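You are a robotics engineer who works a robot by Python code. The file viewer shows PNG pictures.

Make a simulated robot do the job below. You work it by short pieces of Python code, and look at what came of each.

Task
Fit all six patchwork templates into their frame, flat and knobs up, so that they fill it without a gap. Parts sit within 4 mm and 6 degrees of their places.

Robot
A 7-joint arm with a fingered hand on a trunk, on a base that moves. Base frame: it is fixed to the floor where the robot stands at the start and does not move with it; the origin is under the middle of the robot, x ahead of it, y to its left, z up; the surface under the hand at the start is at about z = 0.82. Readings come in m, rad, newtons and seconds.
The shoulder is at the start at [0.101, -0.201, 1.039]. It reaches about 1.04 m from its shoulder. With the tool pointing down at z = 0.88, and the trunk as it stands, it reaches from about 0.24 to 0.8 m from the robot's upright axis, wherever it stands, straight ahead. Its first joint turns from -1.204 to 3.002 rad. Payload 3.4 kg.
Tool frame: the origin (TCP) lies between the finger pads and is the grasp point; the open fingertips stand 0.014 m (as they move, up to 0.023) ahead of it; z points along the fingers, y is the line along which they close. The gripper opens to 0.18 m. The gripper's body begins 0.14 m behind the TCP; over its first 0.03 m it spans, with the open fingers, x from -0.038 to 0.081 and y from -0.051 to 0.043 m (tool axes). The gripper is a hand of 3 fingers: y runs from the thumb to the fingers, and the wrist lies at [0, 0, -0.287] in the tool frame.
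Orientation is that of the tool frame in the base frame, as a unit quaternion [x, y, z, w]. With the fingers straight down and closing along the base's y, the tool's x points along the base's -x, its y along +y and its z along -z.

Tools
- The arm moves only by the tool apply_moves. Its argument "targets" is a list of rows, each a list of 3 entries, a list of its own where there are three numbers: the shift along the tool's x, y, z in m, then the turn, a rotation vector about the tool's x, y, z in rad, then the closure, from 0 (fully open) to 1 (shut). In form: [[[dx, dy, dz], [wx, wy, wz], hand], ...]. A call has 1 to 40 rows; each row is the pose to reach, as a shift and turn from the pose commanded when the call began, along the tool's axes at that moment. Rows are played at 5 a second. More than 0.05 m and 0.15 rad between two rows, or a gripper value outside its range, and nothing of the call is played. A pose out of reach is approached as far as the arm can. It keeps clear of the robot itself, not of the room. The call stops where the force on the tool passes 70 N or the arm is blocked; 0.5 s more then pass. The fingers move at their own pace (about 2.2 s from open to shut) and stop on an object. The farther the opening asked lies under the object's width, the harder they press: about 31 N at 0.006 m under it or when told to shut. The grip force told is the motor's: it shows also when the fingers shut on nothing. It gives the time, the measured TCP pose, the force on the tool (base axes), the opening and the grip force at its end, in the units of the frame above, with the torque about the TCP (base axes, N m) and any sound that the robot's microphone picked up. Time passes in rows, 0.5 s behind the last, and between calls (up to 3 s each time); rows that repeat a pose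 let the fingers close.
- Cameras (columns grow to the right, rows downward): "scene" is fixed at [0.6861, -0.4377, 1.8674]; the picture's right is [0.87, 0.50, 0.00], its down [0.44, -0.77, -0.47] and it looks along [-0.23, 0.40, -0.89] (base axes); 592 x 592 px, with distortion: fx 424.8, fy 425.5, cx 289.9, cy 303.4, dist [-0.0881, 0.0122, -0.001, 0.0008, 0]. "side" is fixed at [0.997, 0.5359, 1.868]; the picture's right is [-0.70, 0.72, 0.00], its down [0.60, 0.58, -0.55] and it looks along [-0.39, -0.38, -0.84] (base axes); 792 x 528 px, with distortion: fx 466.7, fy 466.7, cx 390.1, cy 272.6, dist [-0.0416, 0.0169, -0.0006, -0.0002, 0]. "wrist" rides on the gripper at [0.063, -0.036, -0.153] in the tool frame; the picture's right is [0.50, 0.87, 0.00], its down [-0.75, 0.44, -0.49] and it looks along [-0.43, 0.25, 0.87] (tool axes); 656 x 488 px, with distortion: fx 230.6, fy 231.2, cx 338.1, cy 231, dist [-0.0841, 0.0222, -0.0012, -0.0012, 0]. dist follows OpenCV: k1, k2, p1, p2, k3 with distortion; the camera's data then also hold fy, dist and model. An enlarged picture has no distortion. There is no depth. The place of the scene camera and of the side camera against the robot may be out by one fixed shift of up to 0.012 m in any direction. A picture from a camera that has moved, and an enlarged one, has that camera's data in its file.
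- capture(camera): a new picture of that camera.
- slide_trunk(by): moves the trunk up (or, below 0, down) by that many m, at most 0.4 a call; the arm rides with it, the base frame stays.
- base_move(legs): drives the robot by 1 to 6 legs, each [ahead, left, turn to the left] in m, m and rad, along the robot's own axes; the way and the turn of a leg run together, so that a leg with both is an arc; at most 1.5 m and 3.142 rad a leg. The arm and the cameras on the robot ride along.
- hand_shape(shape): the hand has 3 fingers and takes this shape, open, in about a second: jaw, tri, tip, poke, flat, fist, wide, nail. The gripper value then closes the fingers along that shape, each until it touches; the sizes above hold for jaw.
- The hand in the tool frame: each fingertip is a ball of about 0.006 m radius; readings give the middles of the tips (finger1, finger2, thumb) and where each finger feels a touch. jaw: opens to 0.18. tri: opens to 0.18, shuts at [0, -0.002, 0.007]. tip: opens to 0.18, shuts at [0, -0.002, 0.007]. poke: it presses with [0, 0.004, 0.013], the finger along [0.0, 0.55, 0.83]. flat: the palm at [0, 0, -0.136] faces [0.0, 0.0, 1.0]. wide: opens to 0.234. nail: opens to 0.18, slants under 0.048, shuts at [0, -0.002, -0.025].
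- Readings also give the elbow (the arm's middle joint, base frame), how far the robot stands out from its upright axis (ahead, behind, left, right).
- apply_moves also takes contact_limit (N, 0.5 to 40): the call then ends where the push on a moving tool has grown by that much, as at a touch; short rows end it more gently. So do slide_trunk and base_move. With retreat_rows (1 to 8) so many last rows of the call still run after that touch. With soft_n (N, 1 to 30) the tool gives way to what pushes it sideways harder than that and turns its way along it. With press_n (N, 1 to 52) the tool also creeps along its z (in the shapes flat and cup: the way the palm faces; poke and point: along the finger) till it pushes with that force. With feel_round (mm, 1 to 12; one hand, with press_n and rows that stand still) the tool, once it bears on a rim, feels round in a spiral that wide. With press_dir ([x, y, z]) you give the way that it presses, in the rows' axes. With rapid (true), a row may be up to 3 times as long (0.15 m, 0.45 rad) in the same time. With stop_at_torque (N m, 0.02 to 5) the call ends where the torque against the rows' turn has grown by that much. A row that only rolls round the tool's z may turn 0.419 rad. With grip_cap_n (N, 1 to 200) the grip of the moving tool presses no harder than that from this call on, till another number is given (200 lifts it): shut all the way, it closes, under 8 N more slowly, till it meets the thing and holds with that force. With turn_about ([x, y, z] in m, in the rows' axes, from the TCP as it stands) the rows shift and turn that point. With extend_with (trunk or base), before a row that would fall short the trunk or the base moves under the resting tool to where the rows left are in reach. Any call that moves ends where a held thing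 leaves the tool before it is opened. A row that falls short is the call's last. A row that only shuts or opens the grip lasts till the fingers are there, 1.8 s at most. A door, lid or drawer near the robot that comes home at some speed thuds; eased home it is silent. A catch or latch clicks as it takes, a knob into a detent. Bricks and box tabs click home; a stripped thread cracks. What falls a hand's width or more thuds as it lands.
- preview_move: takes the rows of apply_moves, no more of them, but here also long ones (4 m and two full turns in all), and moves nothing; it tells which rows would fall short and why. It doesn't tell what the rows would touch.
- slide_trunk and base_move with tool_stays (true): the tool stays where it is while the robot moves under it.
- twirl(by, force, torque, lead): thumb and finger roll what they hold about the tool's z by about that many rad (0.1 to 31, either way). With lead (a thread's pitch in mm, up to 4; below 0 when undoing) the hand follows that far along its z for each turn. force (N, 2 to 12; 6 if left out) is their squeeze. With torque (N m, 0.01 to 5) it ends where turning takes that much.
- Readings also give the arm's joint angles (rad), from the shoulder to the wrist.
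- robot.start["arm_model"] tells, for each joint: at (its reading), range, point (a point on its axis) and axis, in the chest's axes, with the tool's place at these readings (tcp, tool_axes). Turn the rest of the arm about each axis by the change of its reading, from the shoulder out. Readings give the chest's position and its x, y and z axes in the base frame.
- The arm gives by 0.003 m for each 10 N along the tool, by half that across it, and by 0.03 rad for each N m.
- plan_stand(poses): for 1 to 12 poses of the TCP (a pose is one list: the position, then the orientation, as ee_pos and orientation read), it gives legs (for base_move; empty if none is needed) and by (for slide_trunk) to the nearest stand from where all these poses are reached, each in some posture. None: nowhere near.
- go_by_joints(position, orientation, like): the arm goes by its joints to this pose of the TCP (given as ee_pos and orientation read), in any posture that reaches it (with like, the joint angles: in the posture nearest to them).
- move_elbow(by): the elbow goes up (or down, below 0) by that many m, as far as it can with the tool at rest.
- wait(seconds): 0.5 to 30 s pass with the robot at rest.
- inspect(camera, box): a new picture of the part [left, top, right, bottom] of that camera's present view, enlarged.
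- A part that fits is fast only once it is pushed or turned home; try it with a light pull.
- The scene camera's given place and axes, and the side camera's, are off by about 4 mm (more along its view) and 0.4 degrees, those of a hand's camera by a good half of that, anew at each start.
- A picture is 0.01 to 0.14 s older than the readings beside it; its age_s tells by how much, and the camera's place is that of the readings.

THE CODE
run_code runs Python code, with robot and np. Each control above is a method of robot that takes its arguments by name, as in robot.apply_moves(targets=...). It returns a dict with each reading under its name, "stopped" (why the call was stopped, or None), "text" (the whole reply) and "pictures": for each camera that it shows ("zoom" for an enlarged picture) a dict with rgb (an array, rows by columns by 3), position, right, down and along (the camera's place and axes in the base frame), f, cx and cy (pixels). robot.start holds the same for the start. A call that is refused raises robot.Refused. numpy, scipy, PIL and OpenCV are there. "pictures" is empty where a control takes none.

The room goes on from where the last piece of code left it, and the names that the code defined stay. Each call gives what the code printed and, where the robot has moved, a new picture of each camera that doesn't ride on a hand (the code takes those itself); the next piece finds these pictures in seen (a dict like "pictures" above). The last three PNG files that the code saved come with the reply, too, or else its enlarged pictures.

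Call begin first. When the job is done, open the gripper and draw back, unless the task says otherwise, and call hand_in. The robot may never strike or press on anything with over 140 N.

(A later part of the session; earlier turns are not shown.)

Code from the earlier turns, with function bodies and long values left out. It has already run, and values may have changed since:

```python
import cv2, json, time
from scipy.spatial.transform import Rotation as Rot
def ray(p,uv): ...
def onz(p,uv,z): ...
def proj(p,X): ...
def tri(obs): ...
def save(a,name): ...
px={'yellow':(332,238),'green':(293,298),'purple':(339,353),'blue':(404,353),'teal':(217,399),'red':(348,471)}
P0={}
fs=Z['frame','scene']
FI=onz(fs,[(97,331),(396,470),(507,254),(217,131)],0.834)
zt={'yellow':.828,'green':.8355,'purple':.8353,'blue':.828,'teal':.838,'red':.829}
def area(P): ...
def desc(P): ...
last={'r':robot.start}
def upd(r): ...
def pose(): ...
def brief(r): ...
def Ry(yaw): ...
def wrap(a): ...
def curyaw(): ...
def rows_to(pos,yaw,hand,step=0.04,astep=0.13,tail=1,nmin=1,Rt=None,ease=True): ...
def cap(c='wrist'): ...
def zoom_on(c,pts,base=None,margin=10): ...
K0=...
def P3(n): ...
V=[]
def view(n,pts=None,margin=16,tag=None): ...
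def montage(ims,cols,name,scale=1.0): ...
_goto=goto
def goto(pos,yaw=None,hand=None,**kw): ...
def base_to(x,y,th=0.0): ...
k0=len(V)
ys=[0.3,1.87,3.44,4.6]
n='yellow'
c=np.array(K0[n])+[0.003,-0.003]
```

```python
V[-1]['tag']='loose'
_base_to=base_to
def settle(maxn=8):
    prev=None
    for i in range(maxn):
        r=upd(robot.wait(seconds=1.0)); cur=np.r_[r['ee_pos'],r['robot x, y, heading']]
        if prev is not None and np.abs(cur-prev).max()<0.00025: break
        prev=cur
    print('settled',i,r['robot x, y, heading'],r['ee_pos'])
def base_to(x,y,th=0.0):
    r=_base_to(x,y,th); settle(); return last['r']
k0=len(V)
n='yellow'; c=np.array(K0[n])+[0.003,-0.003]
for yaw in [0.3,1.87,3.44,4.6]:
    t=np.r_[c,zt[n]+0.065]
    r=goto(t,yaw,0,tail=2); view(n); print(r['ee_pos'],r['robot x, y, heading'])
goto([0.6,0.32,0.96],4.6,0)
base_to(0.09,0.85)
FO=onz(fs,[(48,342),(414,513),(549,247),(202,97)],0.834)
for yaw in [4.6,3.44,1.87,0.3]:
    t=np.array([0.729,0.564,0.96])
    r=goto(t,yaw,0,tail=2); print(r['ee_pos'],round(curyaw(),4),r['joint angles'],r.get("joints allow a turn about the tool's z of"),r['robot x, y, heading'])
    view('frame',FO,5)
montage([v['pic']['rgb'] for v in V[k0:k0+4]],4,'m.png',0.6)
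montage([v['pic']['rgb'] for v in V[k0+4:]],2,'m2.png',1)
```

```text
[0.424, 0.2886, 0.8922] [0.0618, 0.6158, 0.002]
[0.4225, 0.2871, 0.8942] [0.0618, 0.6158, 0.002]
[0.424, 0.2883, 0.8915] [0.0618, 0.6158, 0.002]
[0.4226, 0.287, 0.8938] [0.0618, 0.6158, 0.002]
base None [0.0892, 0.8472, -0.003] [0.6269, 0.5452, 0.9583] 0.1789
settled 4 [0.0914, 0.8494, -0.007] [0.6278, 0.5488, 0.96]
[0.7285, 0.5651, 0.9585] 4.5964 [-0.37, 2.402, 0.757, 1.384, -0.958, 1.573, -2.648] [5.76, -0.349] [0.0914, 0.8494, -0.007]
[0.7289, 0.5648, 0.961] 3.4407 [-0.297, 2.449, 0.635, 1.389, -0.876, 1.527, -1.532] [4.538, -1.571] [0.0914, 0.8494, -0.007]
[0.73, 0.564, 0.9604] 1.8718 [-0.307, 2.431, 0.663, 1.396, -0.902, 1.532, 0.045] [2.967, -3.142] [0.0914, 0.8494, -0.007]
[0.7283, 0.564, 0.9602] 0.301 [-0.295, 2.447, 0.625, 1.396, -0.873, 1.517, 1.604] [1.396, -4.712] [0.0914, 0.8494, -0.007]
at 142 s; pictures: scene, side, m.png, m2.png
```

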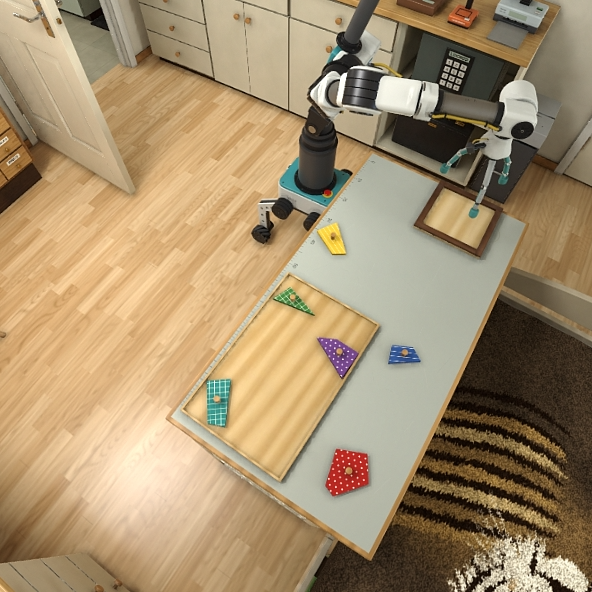

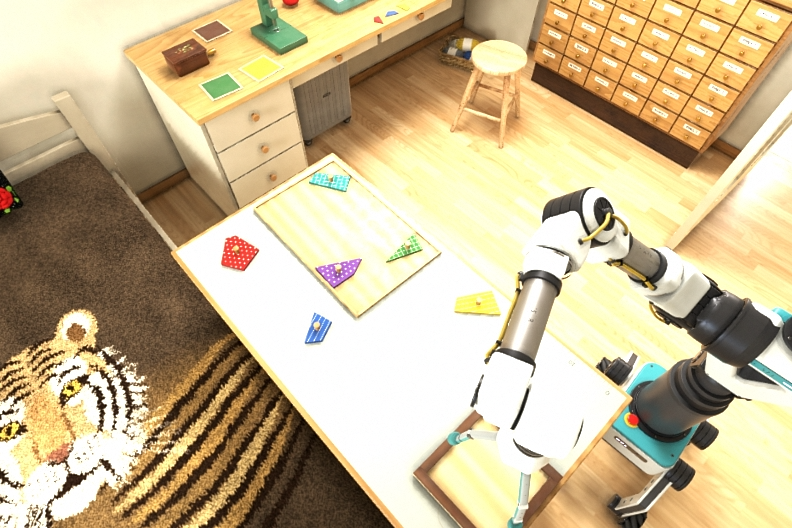

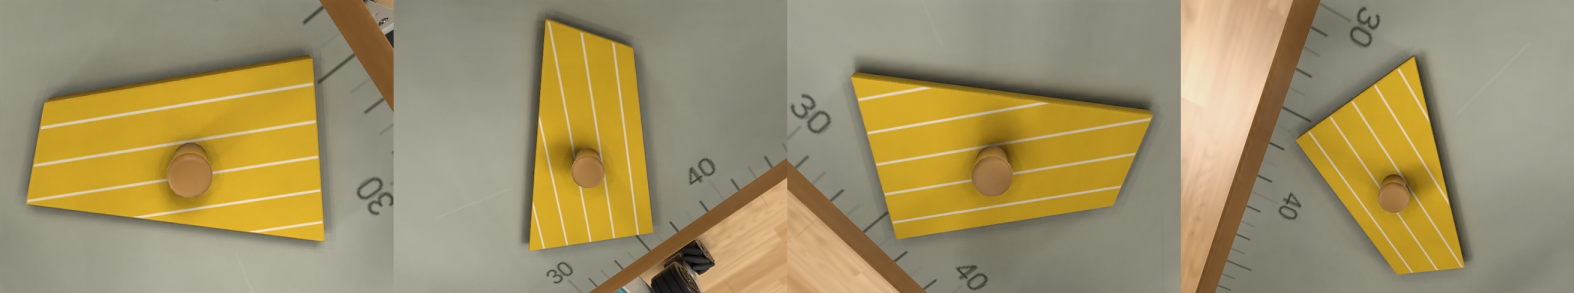

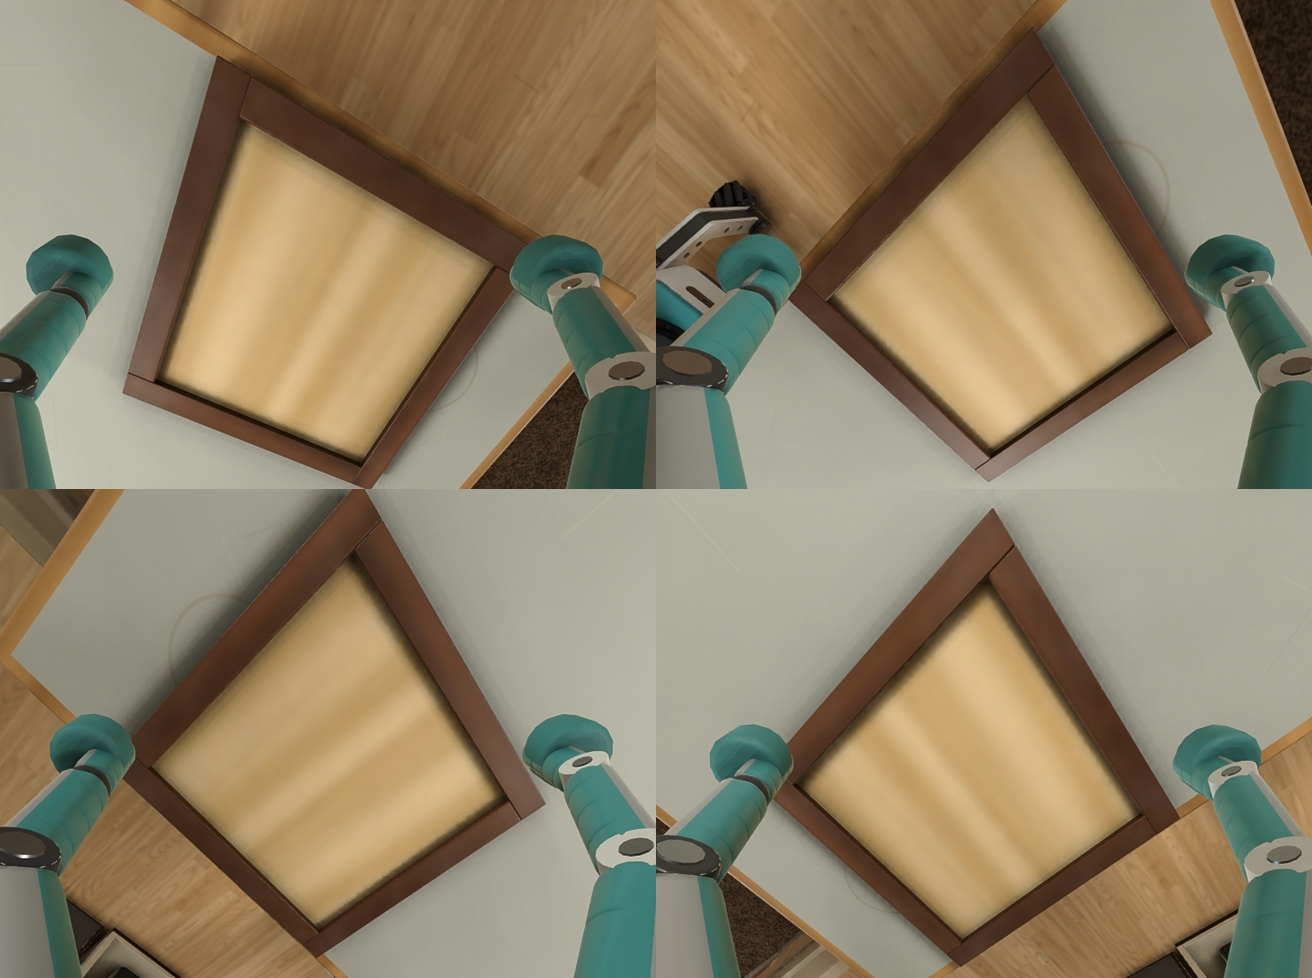

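```python
from scipy.optimize import least_squares
from scipy.ndimage import map_coordinates, gaussian_filter, gaussian_filter1d
def corr(p,he,dv=None):
    Rc=np.c_[p['right'],p['down'],p['along']]
    U,_,Vt=np.linalg.svd(Rc); Rc=U@Vt
    pos=p['position']+Rc@he[:3]; R=Rc@Rot.from_rotvec(he[3:6]).as_matrix()
    if dv is not None:
        pos=pos+dv[:3]; R=Rot.from_rotvec(dv[3:]).as_matrix()@R
    q=dict(p); q.update(position=pos,right=R[:,0],down=R[:,1],along=R[:,2]); return q
def chroma(rgb,n):
    a=gaussian_filter(rgb.astype(float),(0.7,0.7,0)); R_,G,B=a[...,0],a[...,1],a[...,2]; s=R_+G+B+25
    return {'teal':(G+0.3*B-1.3*R_)/s,'green':(G-R_)/s,'purple':(B-G)/s,'blue':(B-R_)/s,'red':(R_-1.6*G)/s,'yellow':(0.5*(R_+G)-2*B)/s}[n]
THR={'teal':0.1,'green':0.07,'purple':0.04,'blue':0.12,'red':0.2,'yellow':0.15}
def edge_line(img,a,b,rng,sign=-1,trim=0.08,valid=None,nmin=8,tol=0.7,minstr=0.0):
    """img scalar; a,b pixel ends; normal n = right of a->b... returns 2 pts on fitted line"""
    L=np.linalg.norm(b-a); t=(b-a)/L; nrm=np.array([-t[1],t[0]])
    s=np.arange(trim*L,(1-trim)*L,2.0); o=np.arange(-rng-3,rng+3.01,0.25)
    if len(s)<nmin: return None
    pts=a+s[:,None,None]*t+o[None,:,None]*nrm
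    H,W=img.shape[:2]
    ok=((pts[...,0]>1)&(pts[...,0]<W-2)&(pts[...,1]>1)&(pts[...,1]<H-2)).all(1)
    if valid is not None: ok&=(map_coordinates(valid.astype(float),[pts[...,1],pts[...,0]],order=1)>0.99)[:,len(o)//2]
    if ok.sum()<nmin: return None
    s=s[ok];pts=pts[ok]
    if img.ndim==2:
        pr=map_coordinates(img,[pts[...,1],pts[...,0]],order=3,mode='nearest')
        g=gaussian_filter1d(pr,2.5,axis=1,order=1)*4; g=np.abs(g) if sign==0 else g*sign
    else:
        g=np.sqrt(sum((gaussian_filter1d(map_coordinates(img[...,k],[pts[...,1],pts[...,0]],order=3,mode='nearest'),2.5,axis=1,order=1)*4)**2 for k in range(img.shape[2])))
    g[:,:12]=0;g[:,-12:]=0
    j=np.clip(g.argmax(1),1,len(o)-2); i=np.arange(len(s)); gm=g[i,j]
    den=g[i,j-1]-2*gm+g[i,j+1]; d=o[j]+0.25*np.where(np.abs(den)>1e-12,0.5*(g[i,j-1]-g[i,j+1])/np.where(np.abs(den)>1e-12,den,1),0)
    good=gm>minstr
    if good.sum()<nmin: return None
    s=s[good];d=d[good];gm=gm[good]
    rs=np.random.RandomState(0); best=None
    for _ in range(150):
        i1,i2=rs.choice(len(s),2,replace=False)
        if abs(s[i1]-s[i2])<0.2*(s.max()-s.min()): continue
        m=(d[i2]-d[i1])/(s[i2]-s[i1]); inl=np.abs(d-d[i1]-m*(s-s[i1]))<tol
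        if best is None or inl.sum()>best.sum(): best=inl
    if best is None or best.sum()<nmin: return None
    for _ in range(3):
        m,c=np.polyfit(s[best],d[best],1); nb=np.abs(d-m*s-c)<tol
        if nb.sum()>=nmin: best=nb
    mu,sg=s[best].mean(),s[best].std()
    ss=np.array([mu-sg,mu+sg])
    return dict(uv=a+ss[:,None]*t+(m*ss+c)[:,None]*nrm,frac=best.sum()/max(len(i),1),n=int(best.sum()),rms=np.std(d[best]-m*s[best]-c),g=np.median(gm[best]),s=ss/L,off=m*ss+c)
def sil_edges(p,P,z,th):
    out=[]
    for i in range(len(P)):
        a,b=P[i],P[(i+1)%len(P)]; e=b-a; no=np.array([e[1],-e[0]])
        bot=(p['position'][:2]-a)@no>0
        zz=z-th if bot else z
        out.append((i,bot,np.r_[a,zz],np.r_[b,zz]))
    return out
def meas_piece(p,n,P,z,th,rng,shift=np.zeros(2),valid=None):
    img=chroma(p['rgb'],n); E=[]
    for i,bot,A,B in sil_edges(p,P,z,th):
        a,b=proj(p,[A,B])+shift
        t=(b-a); nrm=np.array([-t[1],t[0]]); cen=proj(p,np.r_[P.mean(0),z])[0]+shift
        sign=1 if (cen-a)@nrm>0 else -1
        e=edge_line(img,a,b,rng,sign,valid=valid,minstr=0.01)
        if e is not None and e['frac']>0.4: e.update(i=i,bot=bot); E.append(e)
    return E
def mask_shift(p,n,P,z):
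    m=(chroma(p['rgb'],n)>THR[n]).astype(np.uint8)
    m=cv2.morphologyEx(m,cv2.MORPH_CLOSE,np.ones((11,11),np.uint8)); m=cv2.morphologyEx(m,cv2.MORPH_OPEN,np.ones((3,3),np.uint8))
    cs,_=cv2.findContours(m,cv2.RETR_EXTERNAL,cv2.CHAIN_APPROX_NONE); c=cv2.convexHull(max(cs,key=cv2.contourArea))
    M=cv2.moments(c); uv=proj(p,np.c_[P,np.full(len(P),z)]).astype(np.float32); M2=cv2.moments(uv)
    return np.array([M['m10']/M['m00']-M2['m10']/M2['m00'],M['m01']/M['m00']-M2['m01']/M2['m00']])
def line_res(p,A,B,uv):
    nrm=np.cross(A-p['position'],B-p['position']); nrm/=np.linalg.norm(nrm)
    return (ray(p,uv)@nrm)*np.linalg.norm((A+B)/2-p['position'])
def draw(p,E,polys=()):
    im=p['rgb'].copy()
    for X in polys:
        cv2.polylines(im,[np.round(proj(p,X)*16).astype(np.int32)],True,(0,255,255),1,cv2.LINE_AA,4)
    for e in E:
        for q in e['uv']: cv2.circle(im,tuple(np.round(q*16).astype(int)),40,(255,0,255),1,cv2.LINE_AA,4)
    return im
names=list(px)
PV=[v for v in V if v['n'] in names]
for v in PV:
    n=v['n']; sh=mask_shift(v['pic'],n,P0[n],zt[n])
    v['E']=meas_piece(v['pic'],n,P0[n],zt[n],0.006,14,sh)
    print(n,sh.round(0),[(e['i'],int(e['bot']),round(e['frac'],2),round(e['rms'],2)) for e in v['E']])
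```

```text
teal [-40.   3.] [(0, 0, np.float64(0.89), np.float64(0.21)), (1, 0, np.float64(0.94), np.float64(0.17)), (2, 0, np.float64(0.98), np.float64(0.17)), (3, 1, np.float64(1.0), np.float64(0.12))]
teal [-42.  -0.] [(0, 0, np.float64(0.9), np.float64(0.21)), (1, 0, np.float64(0.9), np.float64(0.2)), (2, 0, np.float64(1.0), np.float64(0.2)), (3, 1, np.float64(1.0), np.float64(0.07))]
teal [  2. -26.] [(0, 1, np.float64(1.0), np.float64(0.07)), (1, 0, np.float64(0.94), np.float64(0.15)), (2, 0, np.float64(0.95), np.float64(0.16)), (3, 0, np.float64(0.96), np.float64(0.2))]
teal [38. -1.] [(0, 0, np.float64(0.84), np.float64(0.21)), (1, 1, np.float64(1.0), np.float64(0.12)), (2, 0, np.float64(0.95), np.float64(0.15)), (3, 0, np.float64(0.93), np.float64(0.17))]
teal [-2. 33.] [(0, 0, np.float64(0.88), np.float64(0.3)), (1, 0, np.float64(0.94), np.float64(0.18)), (2, 1, np.float64(1.0), np.float64(0.06)), (3, 0, np.float64(0.96), np.float64(0.24))]
teal [-4. 25.] [(0, 0, np.float64(0.75), np.float64(0.2)), (1, 0, np.float64(0.94), np.float64(0.16)), (2, 1, np.float64(1.0), np.float64(0.06)), (3, 0, np.float64(0.95), np.float64(0.21))]
teal [28.  7.] [(0, 0, np.float64(0.81), np.float64(0.17)), (1, 1, np.float64(1.0), np.float64(0.11)), (2, 0, np.float64(0.98), np.float64(0.18)), (3, 0, np.float64(0.93), np.float64(0.16))]
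teal [  3. -23.] [(0, 1, np.float64(0.95), np.float64(0.09)), (1, 0, np.float64(0.94), np.float64(0.18)), (2, 0, np.float64(0.96), np.float64(0.16)), (3, 0, np.float64(0.99), np.float64(0.21))]
teal [-13. -17.] [(0, 0, np.float64(0.87), np.float64(0.21)), (1, 0, np.float64(0.93), np.float64(0.17)), (2, 0, np.float64(0.97), np.float64(0.21)), (3, 0, np.float64(0.96), np.float64(0.21))]
red [-27.   0.] [(0, 1, np.float64(1.0), np.float64(0.1)), (1, 0, np.float64(0.93), np.float64(0.07)), (2, 0, np.float64(0.83), np.float64(0.06)), (3, 0, np.float64(0.91), np.float64(0.07)), (4, 1, np.float64(0.96), np.float64(0.05))]
red [  3. -29.] [(0, 0, np.float64(0.92), np.float64(0.14)), (1, 1, np.float64(0.95), np.float64(0.14)), (2, 0, np.float64(0.9), np.float64(0.07)), (3, 0, np.float64(0.91), np.float64(0.13)), (4, 0, np.float64(0.87), np.float64(0.06))]
red [27.  8.] [(0, 0, np.float64(0.83), np.float64(0.06)), (1, 0, np.float64(0.94), np.float64(0.11)), (2, 1, np.float64(0.98), np.float64(0.06)), (3, 0, np.float64(0.94), np.float64(0.08)), (4, 0, np.float64(0.86), np.float64(0.04))]
red [ 3. 34.] [(0, 0, np.float64(0.85), np.float64(0.07)), (1, 0, np.float64(0.92), np.float64(0.06)), (2, 0, np.float64(0.9), np.float64(0.12)), (3, 1, np.float64(1.0), np.float64(0.06)), (4, 0, np.float64(0.95), np.float64(0.1))]
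blue [ 9. 51.] [(0, 0, np.float64(0.83), np.float64(0.06)), (1, 0, np.float64(1.0), np.float64(0.08)), (2, 1, np.float64(1.0), np.float64(0.08)), (3, 0, np.float64(1.0), np.float64(0.14))]
blue [33. 13.] [(0, 0, np.float64(0.81), np.float64(0.1)), (1, 1, np.float64(1.0), np.float64(0.09)), (2, 0, np.float64(1.0), np.float64(0.07)), (3, 0, np.float64(0.88), np.float64(0.1))]
blue [  9. -36.] [(0, 1, np.float64(1.0), np.float64(0.04)), (1, 0, np.float64(0.95), np.float64(0.08)), (2, 0, np.float64(0.63), np.float64(0.09)), (3, 0, np.float64(0.92), np.float64(0.13))]
blue [-36.   4.] [(0, 1, np.float64(0.79), np.float64(0.06)), (1, 0, np.float64(0.87), np.float64(0.07)), (2, 0, np.float64(1.0), np.float64(0.07)), (3, 1, np.float64(1.0), np.float64(0.04))]
purple [-36.  -3.] [(0, 0, np.float64(0.98), np.float64(0.15)), (1, 0, np.float64(0.98), np.float64(0.19)), (2, 0, np.float64(0.96), np.float64(0.12)), (3, 1, np.float64(1.0), np.float64(0.08))]
purple [ -1. -23.] [(0, 1, np.float64(0.7), np.float64(0.24)), (1, 0, np.float64(1.0), np.float64(0.15)), (2, 0, np.float64(1.0), np.float64(0.1)), (3, 0, np.float64(0.96), np.float64(0.14))]
purple [34. 10.] [(0, 1, np.float64(0.97), np.float64(0.11)), (1, 1, np.float64(1.0), np.float64(0.12)), (2, 0, np.float64(1.0), np.float64(0.1)), (3, 0, np.float64(0.95), np.float64(0.12))]
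purple [ 2. 37.] [(0, 0, np.float64(0.94), np.float64(0.23)), (1, 1, np.float64(1.0), np.float64(0.12)), (2, 1, np.float64(1.0), np.float64(0.09)), (3, 0, np.float64(0.95), np.float64(0.12))]
green [ 3. 37.] [(0, 1, np.float64(0.69), np.float64(0.08)), (1, 1, np.float64(1.0), np.float64(0.07)), (2, 0, np.float64(0.81), np.float64(0.15))]
green [30. 12.] [(0, 1, np.float64(1.0), np.float64(0.09)), (1, 0, np.float64(0.88), np.float64(0.12)), (2, 0, np.float64(0.82), np.float64(0.13))]
green [  6. -23.] [(0, 0, np.float64(0.87), np.float64(0.03)), (1, 0, np.float64(0.92), np.float64(0.15)), (2, 1, np.float64(0.97), np.float64(0.08))]
green [-30. -10.] [(0, 0, np.float64(0.88), np.float64(0.04)), (1, 0, np.float64(1.0), np.float64(0.19)), (2, 1, np.float64(0.95), np.float64(0.08))]
yellow [-46.  -9.] [(0, 0, np.float64(1.0), np.float64(0.13)), (1, 0, np.float64(0.78), np.float64(0.07)), (2, 0, np.float64(1.0), np.float64(0.13)), (3, 1, np.float64(1.0), np.float64(0.04))]
yellow [-36.  -0.] [(0, 0, np.float64(1.0), np.float64(0.12)), (1, 0, np.float64(0.78), np.float64(0.07)), (2, 0, np.float64(1.0), np.float64(0.13)), (3, 1, np.float64(1.0), np.float64(0.04))]
yellow [  2. -21.] [(0, 1, np.float64(1.0), np.float64(0.13)), (1, 0, np.float64(0.81), np.float64(0.08)), (2, 0, np.float64(0.91), np.float64(0.18)), (3, 0, np.float64(1.0), np.float64(0.09))]
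yellow [29. 13.] [(0, 0, np.float64(0.93), np.float64(0.16)), (1, 1, np.float64(1.0), np.float64(0.09)), (2, 0, np.float64(0.99), np.float64(0.19)), (3, 0, np.float64(1.0), np.float64(0.19))]
yellow [ 4. 26.] [(0, 0, np.float64(0.9), np.float64(0.09)), (1, 0, np.float64(0.85), np.float64(0.07)), (2, 1, np.float64(1.0), np.float64(0.05)), (3, 0, np.float64(1.0), np.float64(0.12))]
at 142 s; pictures: none, as the robot has not moved
```

```python
def unpack(x):
    he=x[:6]; th=x[6]; k=7; G={}
    for n in names:
        m=len(P0[n]); G[n]=(x[k:k+2*m].reshape(m,2),x[k+2*m]); k+=2*m+1
    return he,th,G,x[k:].reshape(-1,6)
def resid(x,full=False):
    he,th,G,dv=unpack(x); out=[]
    for v,d in zip(PV,dv):
        p=corr(v['pic'],he,d); P,z=G[v['n']]
        for e in v['E']:
            zz=z-th*e['bot']; i=e['i']
            out.append(line_res(p,np.r_[P[i],zz],np.r_[P[(i+1)%len(P)],zz],e['uv'])/0.00006)
    out=np.concatenate(out)
    if full: return out
    sg=np.array([[0.0003]*3+[0.0012]*3 if v['tag']!='loose' else [0.003]*3+[0.005]*3 for v in PV])
    return np.r_[out,(dv/sg).ravel(),he/np.array([0.003]*3+[0.005]*3)]
x0=np.r_[np.zeros(6),0.006,np.concatenate([np.r_[(P0[n]+[0.003,-0.007]).ravel(),zt[n]] for n in names]),np.zeros(6*len(PV))]
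t0=time.time()
sol=least_squares(resid,x0,x_scale=0.001,loss='soft_l1',f_scale=2,max_nfev=25)
he,th,G,dv=unpack(sol.x)
np.set_printoptions(suppress=True,linewidth=160,legacy='1.25')
print(time.time()-t0,sol.cost,'he',(he*1000).round(2),'th',th, 'rms mm',resid(sol.x,True).std()*0.06)
cov=np.linalg.inv(sol.jac.T@sol.jac); print('sd',(np.sqrt(np.diag(cov))[:7]*1000).round(2))
print('dv rms',(dv.std(0)*1000).round(2))
for n in names:
    P,z=G[n]; L,a=desc(P); print(n,round(z,4),(L*1000).round(2),a.round(2),(P.mean(0)-P0[n].mean(0)).round(4))
print((dv*1000).round(2))
```

```text
124.72967720031738 416.4001999844124 he [ 0.08 -2.97 -2.09 -2.71  2.17 -1.33] th 0.006006940553953061 rms mm 0.3757991781439074
sd [0.41 1.66 2.86 1.16 2.31 3.76 0.17]
dv rms [0.37 0.5  1.1  1.2  1.06 0.59]
yellow 0.8251 [ 41.6  119.97  72.29  96.39] [116.28  80.67  73.09  89.96] [ 0.0048 -0.0062]
green 0.8305 [109.1   60.37 124.71] [28.95 90.03 61.02] [ 0.0031 -0.0072]
purple 0.8319 [ 83.48  68.34  54.24 129.06] [ 63.8   89.81 151.22  55.17] [ 0.005  -0.0067]
blue 0.8268 [86.   42.79 55.41 52.92] [ 70.72  71.   118.86  99.42] [ 0.005  -0.0064]
teal 0.832 [ 43.74 121.86  61.43 107.63] [106.94  82.31  80.85  89.91] [ 0.0038 -0.0081]
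red 0.8249 [29.21 87.28 68.55 75.31 88.38] [124.67 109.09 109.2   97.76  99.28] [ 0.0052 -0.0068]
[[-0.08 -0.06 -0.11 -0.06  0.43 -0.09]
 [-0.18 -0.07 -0.29 -0.33  0.86  0.18]
 [ 0.26 -0.05  0.43  0.27 -0.74  0.3 ]
 [-1.    0.27  0.14  1.19  1.54 -0.5 ]
 [-0.48  0.42  0.58  0.22  0.82 -0.26]
 [ 0.35 -0.29 -0.2  -1.07 -1.65 -0.64]
 [ 0.25 -0.2  -0.39 -0.6  -2.    0.45]
 [ 0.36  0.01  0.41  0.5  -1.42 -0.34]
 [ 0.06  0.02 -0.45 -0.09 -0.55  0.14]
 [ 0.07 -0.21 -0.02 -0.81 -0.37 -0.13]
 [-0.18 -0.03  0.1  -0.55  0.7  -0.59]
 [-0.21 -0.11 -0.35  0.42 -0.03  0.61]
 [ 0.35  0.41  0.24  0.73 -1.02  0.5 ]
 [ 0.04 -0.24  0.15 -0.89 -0.02  0.23]
 [-0.02 -0.06 -0.3   0.09  0.04  0.16]
 [ 0.11  0.4   0.19  3.46  0.27 -1.49]
 [-0.14 -0.05 -0.06 -0.2   0.33  0.55]
 [ 0.17  0.05  0.05  0.01 -0.66  0.18]
 [-0.29 -0.57  0.25 -1.3   1.28  1.12]
 [-0.25 -0.02 -0.35  0.3   0.59 -0.08]
 [ 0.38  0.52  0.02  2.24 -1.51 -0.27]
 [ 0.02  1.9   4.96  1.62 -0.58  0.33]
 [-0.73 -0.39 -3.11 -0.57  0.97 -0.67]
 [ 0.05 -0.44  0.11 -1.39 -0.07  0.59]
 [ 0.52  0.11 -0.11  0.25 -1.6  -0.09]
 [-1.02  1.52  0.69  3.27 -2.91  1.85]
 [ 0.04 -0.14 -0.1  -0.29 -0.28  0.05]
 [-0.2   0.08 -0.03  0.26  0.54  0.14]
 [ 0.22  0.25 -0.1   1.35 -1.86 -0.31]
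 [-0.05 -0.2   0.23 -1.46 -0.51 -0.18]]
at 142 s; pictures: none, as the robot has not moved
```

```python
def camR(p):
    Rc=np.c_[p['right'],p['down'],p['along']]; U,_,Vt=np.linalg.svd(Rc); return U@Vt
def build(PV):
    vi=[];d=[];ia=[];ib=[];pn=[];bot=[];lab=[]
    offs=np.cumsum([0]+[len(P0[n]) for n in names])
    for k,v in enumerate(PV):
        p=v['pic']; j=names.index(v['n']); m=len(P0[v['n']])
        for e in v['E']:
            for uv in e['uv']:
                q=np.array([(uv[0]-p['cx'])/p['f'],(uv[1]-p['cy'])/p['f'],1]); d.append(q/np.linalg.norm(q))
                vi.append(k);ia.append(offs[j]+e['i']);ib.append(offs[j]+(e['i']+1)%m);pn.append(j);bot.append(e['bot']);lab.append((k,v['n'],e['i'],int(e['bot'])))
    return dict(vi=np.array(vi),d=np.array(d),ia=np.array(ia),ib=np.array(ib),pn=np.array(pn),bot=np.array(bot,float),lab=lab,R=np.array([camR(v['pic']) for v in PV]),C=np.array([v['pic']['position'] for v in PV]))
def rfast(x,B):
    he,th,G,dv=unpack(x)
    R=Rot.from_rotvec(dv[:,3:]).as_matrix()@B['R']@Rot.from_rotvec(he[3:]).as_matrix(); C=B['C']+B['R']@he[:3]+dv[:,:3]
    XY=np.vstack([G[n][0] for n in names]); z=np.array([G[n][1] for n in names])[B['pn']]-th*B['bot']
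    A=np.c_[XY[B['ia']],z]-C[B['vi']]; Bb=np.c_[XY[B['ib']],z]-C[B['vi']]
    nr=np.cross(A,Bb); nr/=np.linalg.norm(nr,axis=1,keepdims=True)
    dd=np.einsum('nij,nj->ni',R[B['vi']],B['d'])
    return (dd*nr).sum(1)*np.linalg.norm((A+Bb)/2,axis=1)
def gn(f,x,it=6,eps=1e-6,wfun=None):
    for _ in range(it):
        r=f(x); J=np.array([(f(x+eps*np.eye(len(x))[k])-r)/eps for k in range(len(x))]).T
        w=np.ones(len(r)) if wfun is None else wfun(r)
        x=x-np.linalg.lstsq(J*w[:,None],r*w,rcond=None)[0]
    return x,J*w[:,None]
def runBA(x,sp=0.0003,sr=0.0012):
    B=build(PV); m=len(B['vi'])
    sg=np.array([[sp]*3+[sr]*3 if v['tag']!='loose' else [0.003]*3+[0.005]*3 for v in PV]).ravel()
    f=lambda x: np.r_[rfast(x,B)/0.00005,x[-len(sg):]/sg,x[:6]/np.array([0.003]*3+[0.005]*3)]
    x,J=gn(f,x,3)
    x,J=gn(f,x,6,wfun=lambda r:np.r_[1/np.sqrt(1+(r[:m]/2)**2),np.ones(len(r)-m)])
    r=rfast(x,B); he,th,G,dv=unpack(x)
    print('he',(he*1000).round(2),'th',th,'mad mm',np.median(np.abs(r))*1000,'sd',(np.sqrt(np.diag(np.linalg.inv(J.T@J)))[:7]*1000).round(2))
    print('dv rms',(dv.std(0)*1000).round(2))
    print('outl',[(l,round(q*1000,2)) for l,q in zip(B['lab'],r) if abs(q)>0.00015])
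    for n in names:
        P,z=G[n]; L,a=desc(P); print(n,round(z,4),(L*1000).round(2),a.round(2),(P.mean(0)-P0[n].mean(0)).round(4))
    return x
x1=runBA(x0)
he,th,G,dv=unpack(x1)
for v,d in zip(PV,dv):
    P,z=G[v['n']]; v['E']=meas_piece(corr(v['pic'],he,d),v['n'],P,z,th,3)
x1=runBA(x1); he,th,G,dv=unpack(x1)
print((dv*1000).round(2))
```

```text
he [ 0.01 -3.08 -2.47 -2.56  2.65 -1.88] th 0.006125732870890495 mad mm 0.017319779106142595 sd [0.38 1.49 2.57 0.98 2.19 3.63 0.14]
dv rms [0.35 0.36 0.26 1.19 1.18 0.54]
outl [((15, 'blue', 2, 0), -4.39), ((15, 'blue', 2, 0), -4.42), ((21, 'green', 2, 0), -1.22), ((21, 'green', 2, 0), -1.21), ((22, 'green', 2, 0), 0.84), ((22, 'green', 2, 0), 0.82)]
yellow 0.8245 [ 41.74 120.43  72.56  96.76] [116.3   80.67  73.09  89.95] [ 0.0048 -0.0063]
green 0.8305 [109.24  60.42 124.86] [28.94 90.03 61.03] [ 0.0028 -0.0073]
purple 0.8314 [ 83.75  68.57  54.4  129.48] [ 63.79  89.82 151.22  55.17] [ 0.005  -0.0067]
blue 0.8254 [86.6  43.13 55.77 53.43] [ 70.74  71.   118.98  99.29] [ 0.005  -0.0065]
teal 0.8314 [ 43.88 122.27  61.62 108.  ] [106.93  82.31  80.85  89.91] [ 0.0038 -0.0081]
red 0.8243 [29.32 87.62 68.81 75.6  88.73] [124.67 109.09 109.2   97.77  99.27] [ 0.0052 -0.0069]
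he [-0.01 -3.35 -2.58 -3.57  2.68 -1.71] th 0.0064392800506481275 mad mm 0.01896218869405578 sd [0.38 1.49 2.57 1.01 2.19 3.63 0.14]
dv rms [0.36 0.35 0.26 1.24 1.22 0.53]
outl [((21, 'green', 2, 0), -0.69), ((21, 'green', 2, 0), -0.69), ((22, 'green', 0, 1), 0.18), ((22, 'green', 2, 0), 0.66), ((22, 'green', 2, 0), 0.56)]
yellow 0.8245 [ 41.73 120.47  72.58  96.81] [116.3   80.67  73.08  89.94] [ 0.0048 -0.0063]
green 0.8306 [109.14  60.37 124.73] [28.95 90.   61.05] [ 0.0028 -0.0073]
purple 0.8314 [ 83.74  68.61  54.37 129.5 ] [ 63.79  89.82 151.21  55.18] [ 0.005  -0.0067]
blue 0.8254 [86.55 42.99 55.81 53.34] [ 70.73  71.02 118.99  99.26] [ 0.005  -0.0065]
teal 0.8314 [ 43.88 122.3   61.6  108.01] [106.97  82.27  80.86  89.9 ] [ 0.0038 -0.0081]
red 0.8243 [29.31 87.67 68.82 75.64 88.76] [124.69 109.07 109.2   97.76  99.28] [ 0.0052 -0.0069]
[[-0.02 -0.05 -0.11 -0.02  0.16 -0.06]
 [-0.13 -0.09 -0.4  -0.36  0.68  0.2 ]
 [ 0.25 -0.05  0.31  0.35 -0.78  0.33]
 [-0.83  0.22  0.05  1.08  2.31 -0.57]
 [-0.42  0.35  0.47 -0.07  0.8  -0.3 ]
 [ 0.35 -0.28 -0.15 -1.21 -1.62 -0.7 ]
 [ 0.31 -0.2  -0.24 -0.71 -1.76  0.55]
 [ 0.39 -0.04  0.53  0.62 -1.39 -0.48]
 [ 0.11  0.13 -0.46  0.33 -0.81  0.01]
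 [ 0.06 -0.21 -0.01 -0.85 -0.51 -0.06]
 [-0.19 -0.05  0.1  -0.49  0.73 -0.56]
 [-0.22 -0.15 -0.36  0.41  0.03  0.53]
 [ 0.35  0.41  0.28  0.6  -0.94  0.61]
 [-0.   -0.2   0.13 -0.63 -0.04 -0.06]
 [ 0.02 -0.03 -0.19  0.36 -0.64 -0.54]
 [ 0.16  0.47  0.04  1.59 -0.69 -0.28]
 [-0.19 -0.24  0.02 -0.89  0.67  0.23]
 [ 0.2   0.05  0.13 -0.02 -0.78  0.19]
 [-0.3  -0.49  0.22 -1.41  1.34  1.  ]
 [-0.29 -0.06 -0.4   0.23  0.68  0.05]
 [ 0.39  0.5   0.05  2.1  -1.54 -0.21]
 [ 0.01  0.61  0.16  2.   -0.15  0.18]
 [-0.27 -0.28 -0.23 -0.77  0.74 -0.02]
 [-0.18 -0.45  0.17 -1.45  0.89  0.69]
 [ 0.43  0.12 -0.1   0.28 -1.48 -0.3 ]
 [-1.29  1.22  0.52  4.51 -4.2   1.95]
 [ 0.05 -0.14 -0.12 -0.24 -0.35  0.06]
 [-0.21  0.09 -0.06  0.38  0.64  0.16]
 [ 0.26  0.28 -0.04  1.31 -1.66 -0.3 ]
 [-0.09 -0.23  0.22 -1.51 -0.59 -0.29]]
at 142 s; pictures: none, as the robot has not moved
```

```python
k0=len(V)
fc=np.array([0.731,0.560])
camoff=lambda yaw: Ry(yaw).apply([0.063,-0.036,-0.153])
print(camoff(0),np.degrees(np.arctan2(camoff(0)[1],camoff(0)[0])))
a0=np.arctan2(camoff(0)[1],camoff(0)[0])
# camera towards -y, +x, +y, -x
for ang in (-np.pi/2,0,np.pi/2,np.pi):
    yaw=(ang-a0+0.6)%(2*np.pi)-0.6
    if ang==np.pi: yaw=-0.5
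    u=np.array([np.cos(ang),np.sin(ang)])
    for dist,h in ((0.04,0.96),):
        t=np.r_[fc+u*dist,h]
        r=goto(t,yaw,0,tail=3); print(round(yaw,2),r['ee_pos'],r['joint angles'])
        view('frame',FO+[0.004,-0.006,-0.003],5)
        if ang==0: continue
for t in ([0.65,0.47,0.97],[0.65,0.63,0.97],[0.76,0.45,0.97]):
    r=goto(t,0.3,0,tail=3); view('frame',FO+[0.004,-0.006,-0.003],5)
montage([v['pic']['rgb'] for v in V[k0:]],3,'m2.png',0.9)
```

```text
[-0.063 -0.036  0.153] -150.2551187030578
1.05 [0.7306, 0.5192, 0.9595] [-0.333, 2.353, 0.709, 1.347, -0.977, 1.593, 0.805]
2.62 [0.7714, 0.5605, 0.9602] [-0.536, 2.433, 0.946, 1.196, -1.056, 1.667, -0.716]
4.19 [0.7316, 0.5988, 0.9607] [-0.583, 2.367, 1.136, 1.377, -1.133, 1.712, -2.094]
-0.5 [0.6908, 0.5588, 0.9607] [-0.194, 2.398, 0.572, 1.529, -0.88, 1.504, 2.443]
at 168 s; pictures: scene, side, m2.png
```

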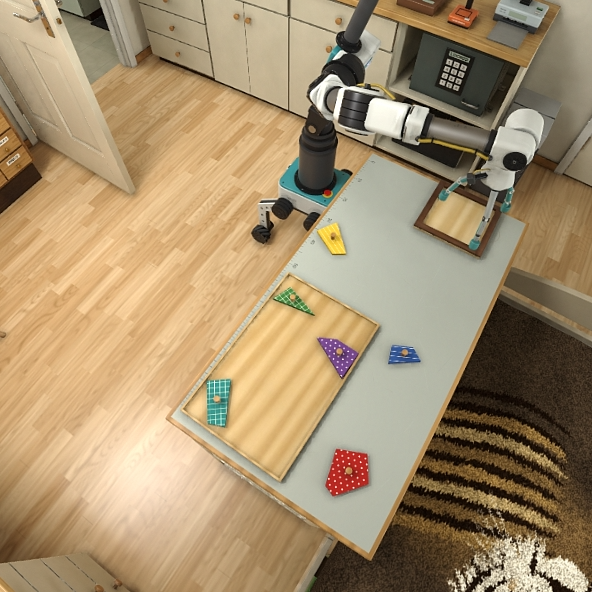

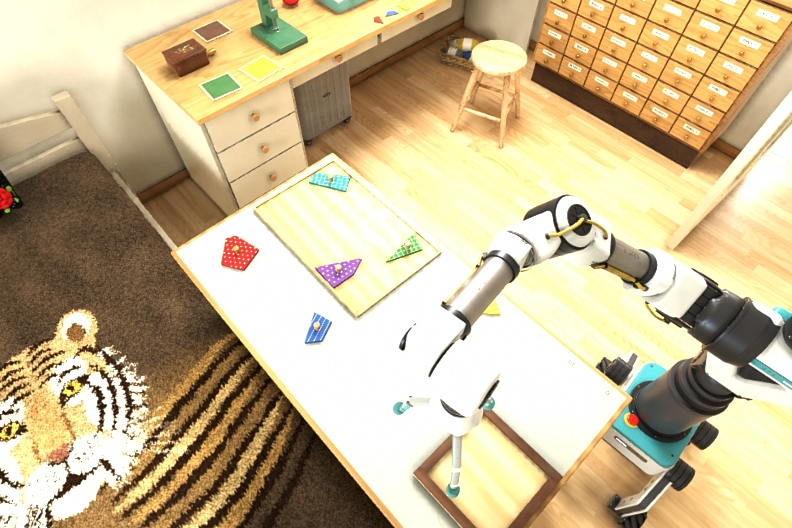

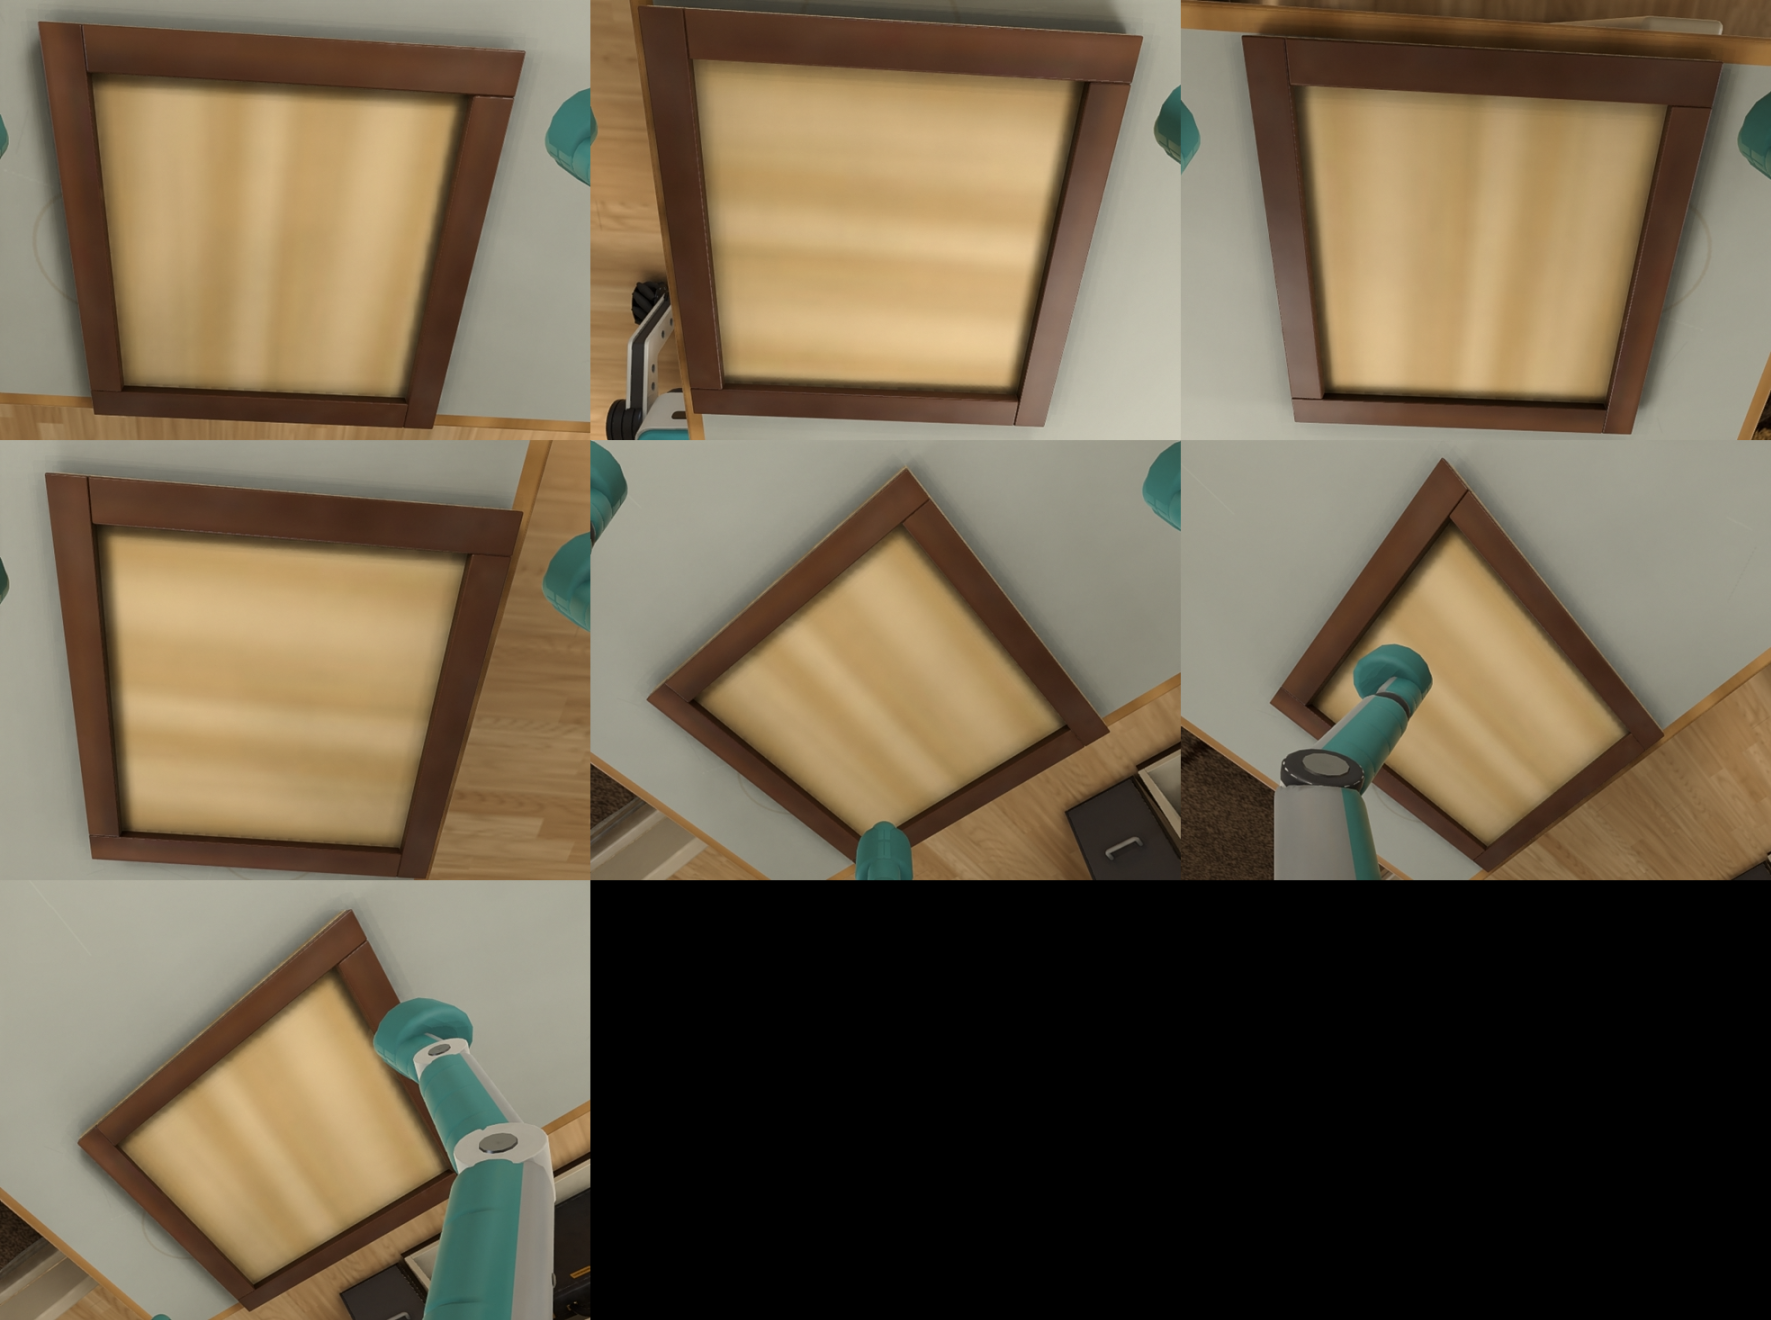

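```python
def lum(rgb): return np.sqrt(gaussian_filter(rgb.astype(float),(0.5,0.5,0))@np.array([0.25,0.55,0.2])/255.)
def notfinger(rgb):
    m=(chroma(rgb,'teal')>0.08).astype(np.uint8)
    return cv2.dilate(m,np.ones((15,15),np.uint8))==0
def meas_frame(p,Po,Pi,z,rng,valid=None,margin=0.002):
    img=gaussian_filter(p['rgb'].astype(float),(0.5,0.5,0))@np.array([0.25,0.55,0.2])/255.; E=[]
    if valid is None: valid=notfinger(p['rgb'])
    for ob,P,sg in (('fo',Po,1),('fi',Pi,-1)):
        for i in range(4):
            A,B=P[i],P[(i+1)%4]; e=(B-A)/np.linalg.norm(B-A); no=np.array([e[1],-e[0]])*sg  # away from the rail
            if (p['position'][:2]-A)@no>-margin: continue
            a,b,c=proj(p,[np.r_[A,z],np.r_[B,z],np.r_[(A+B)/2+no*0.003,z]])
            t=b-a; nrm=np.array([-t[1],t[0]]); sign=1 if (c-(a+b)/2)@nrm>0 else -1
            ee=edge_line(img,a,b,rng,sign,valid=valid,minstr=0.008,trim=0.04,tol=0.5)
            if ee is not None and ee['frac']>0.5 and ee['n']>25: ee.update(i=i,bot=False,ob=ob); E.append(ee)
    return E
objs=names+['fo','fi']
for v in PV:
    v['cam']='wrist'
    for e in v['E']: e['ob']=v['n']
FV=[v for v in V if v['n']=='frame']
G['fo']=(FO[:,:2]+[0.005,-0.006],0.831); G['fi']=(FI[:,:2]+[0.005,-0.006],0.831)
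# initial frame from hand-picked corners in 2 wrist views
pa=corr(FV[4]['pic'],he); pb=corr(FV[6]['pic'],he)
oa=np.array([(524,52),(39,22),(94,413),(432,428)])/0.9; ob_=(np.array([(1633,434),(1294,421),(1242,36),(1722,62)])-[1181,0])/0.9
ob_=ob_[[1,0,3,2]]
X=np.array([tri([(pa,a),(pb,b)])[0] for a,b in zip(oa,ob_)]); print(X,FO)
```

```text
[[0.61968959 0.45254734 0.8355491 ]
 [0.84008123 0.44275624 0.83526157]
 [0.84924599 0.66253769 0.83435102]
 [0.62951754 0.6717991  0.83591062]] [[0.61109563 0.46001051 0.834     ]
 [0.82997453 0.44961357 0.834     ]
 [0.8403297  0.6715984  0.834     ]
 [0.62200279 0.68263452 0.834     ]]
at 168 s; pictures: none, as the robot has not moved
```

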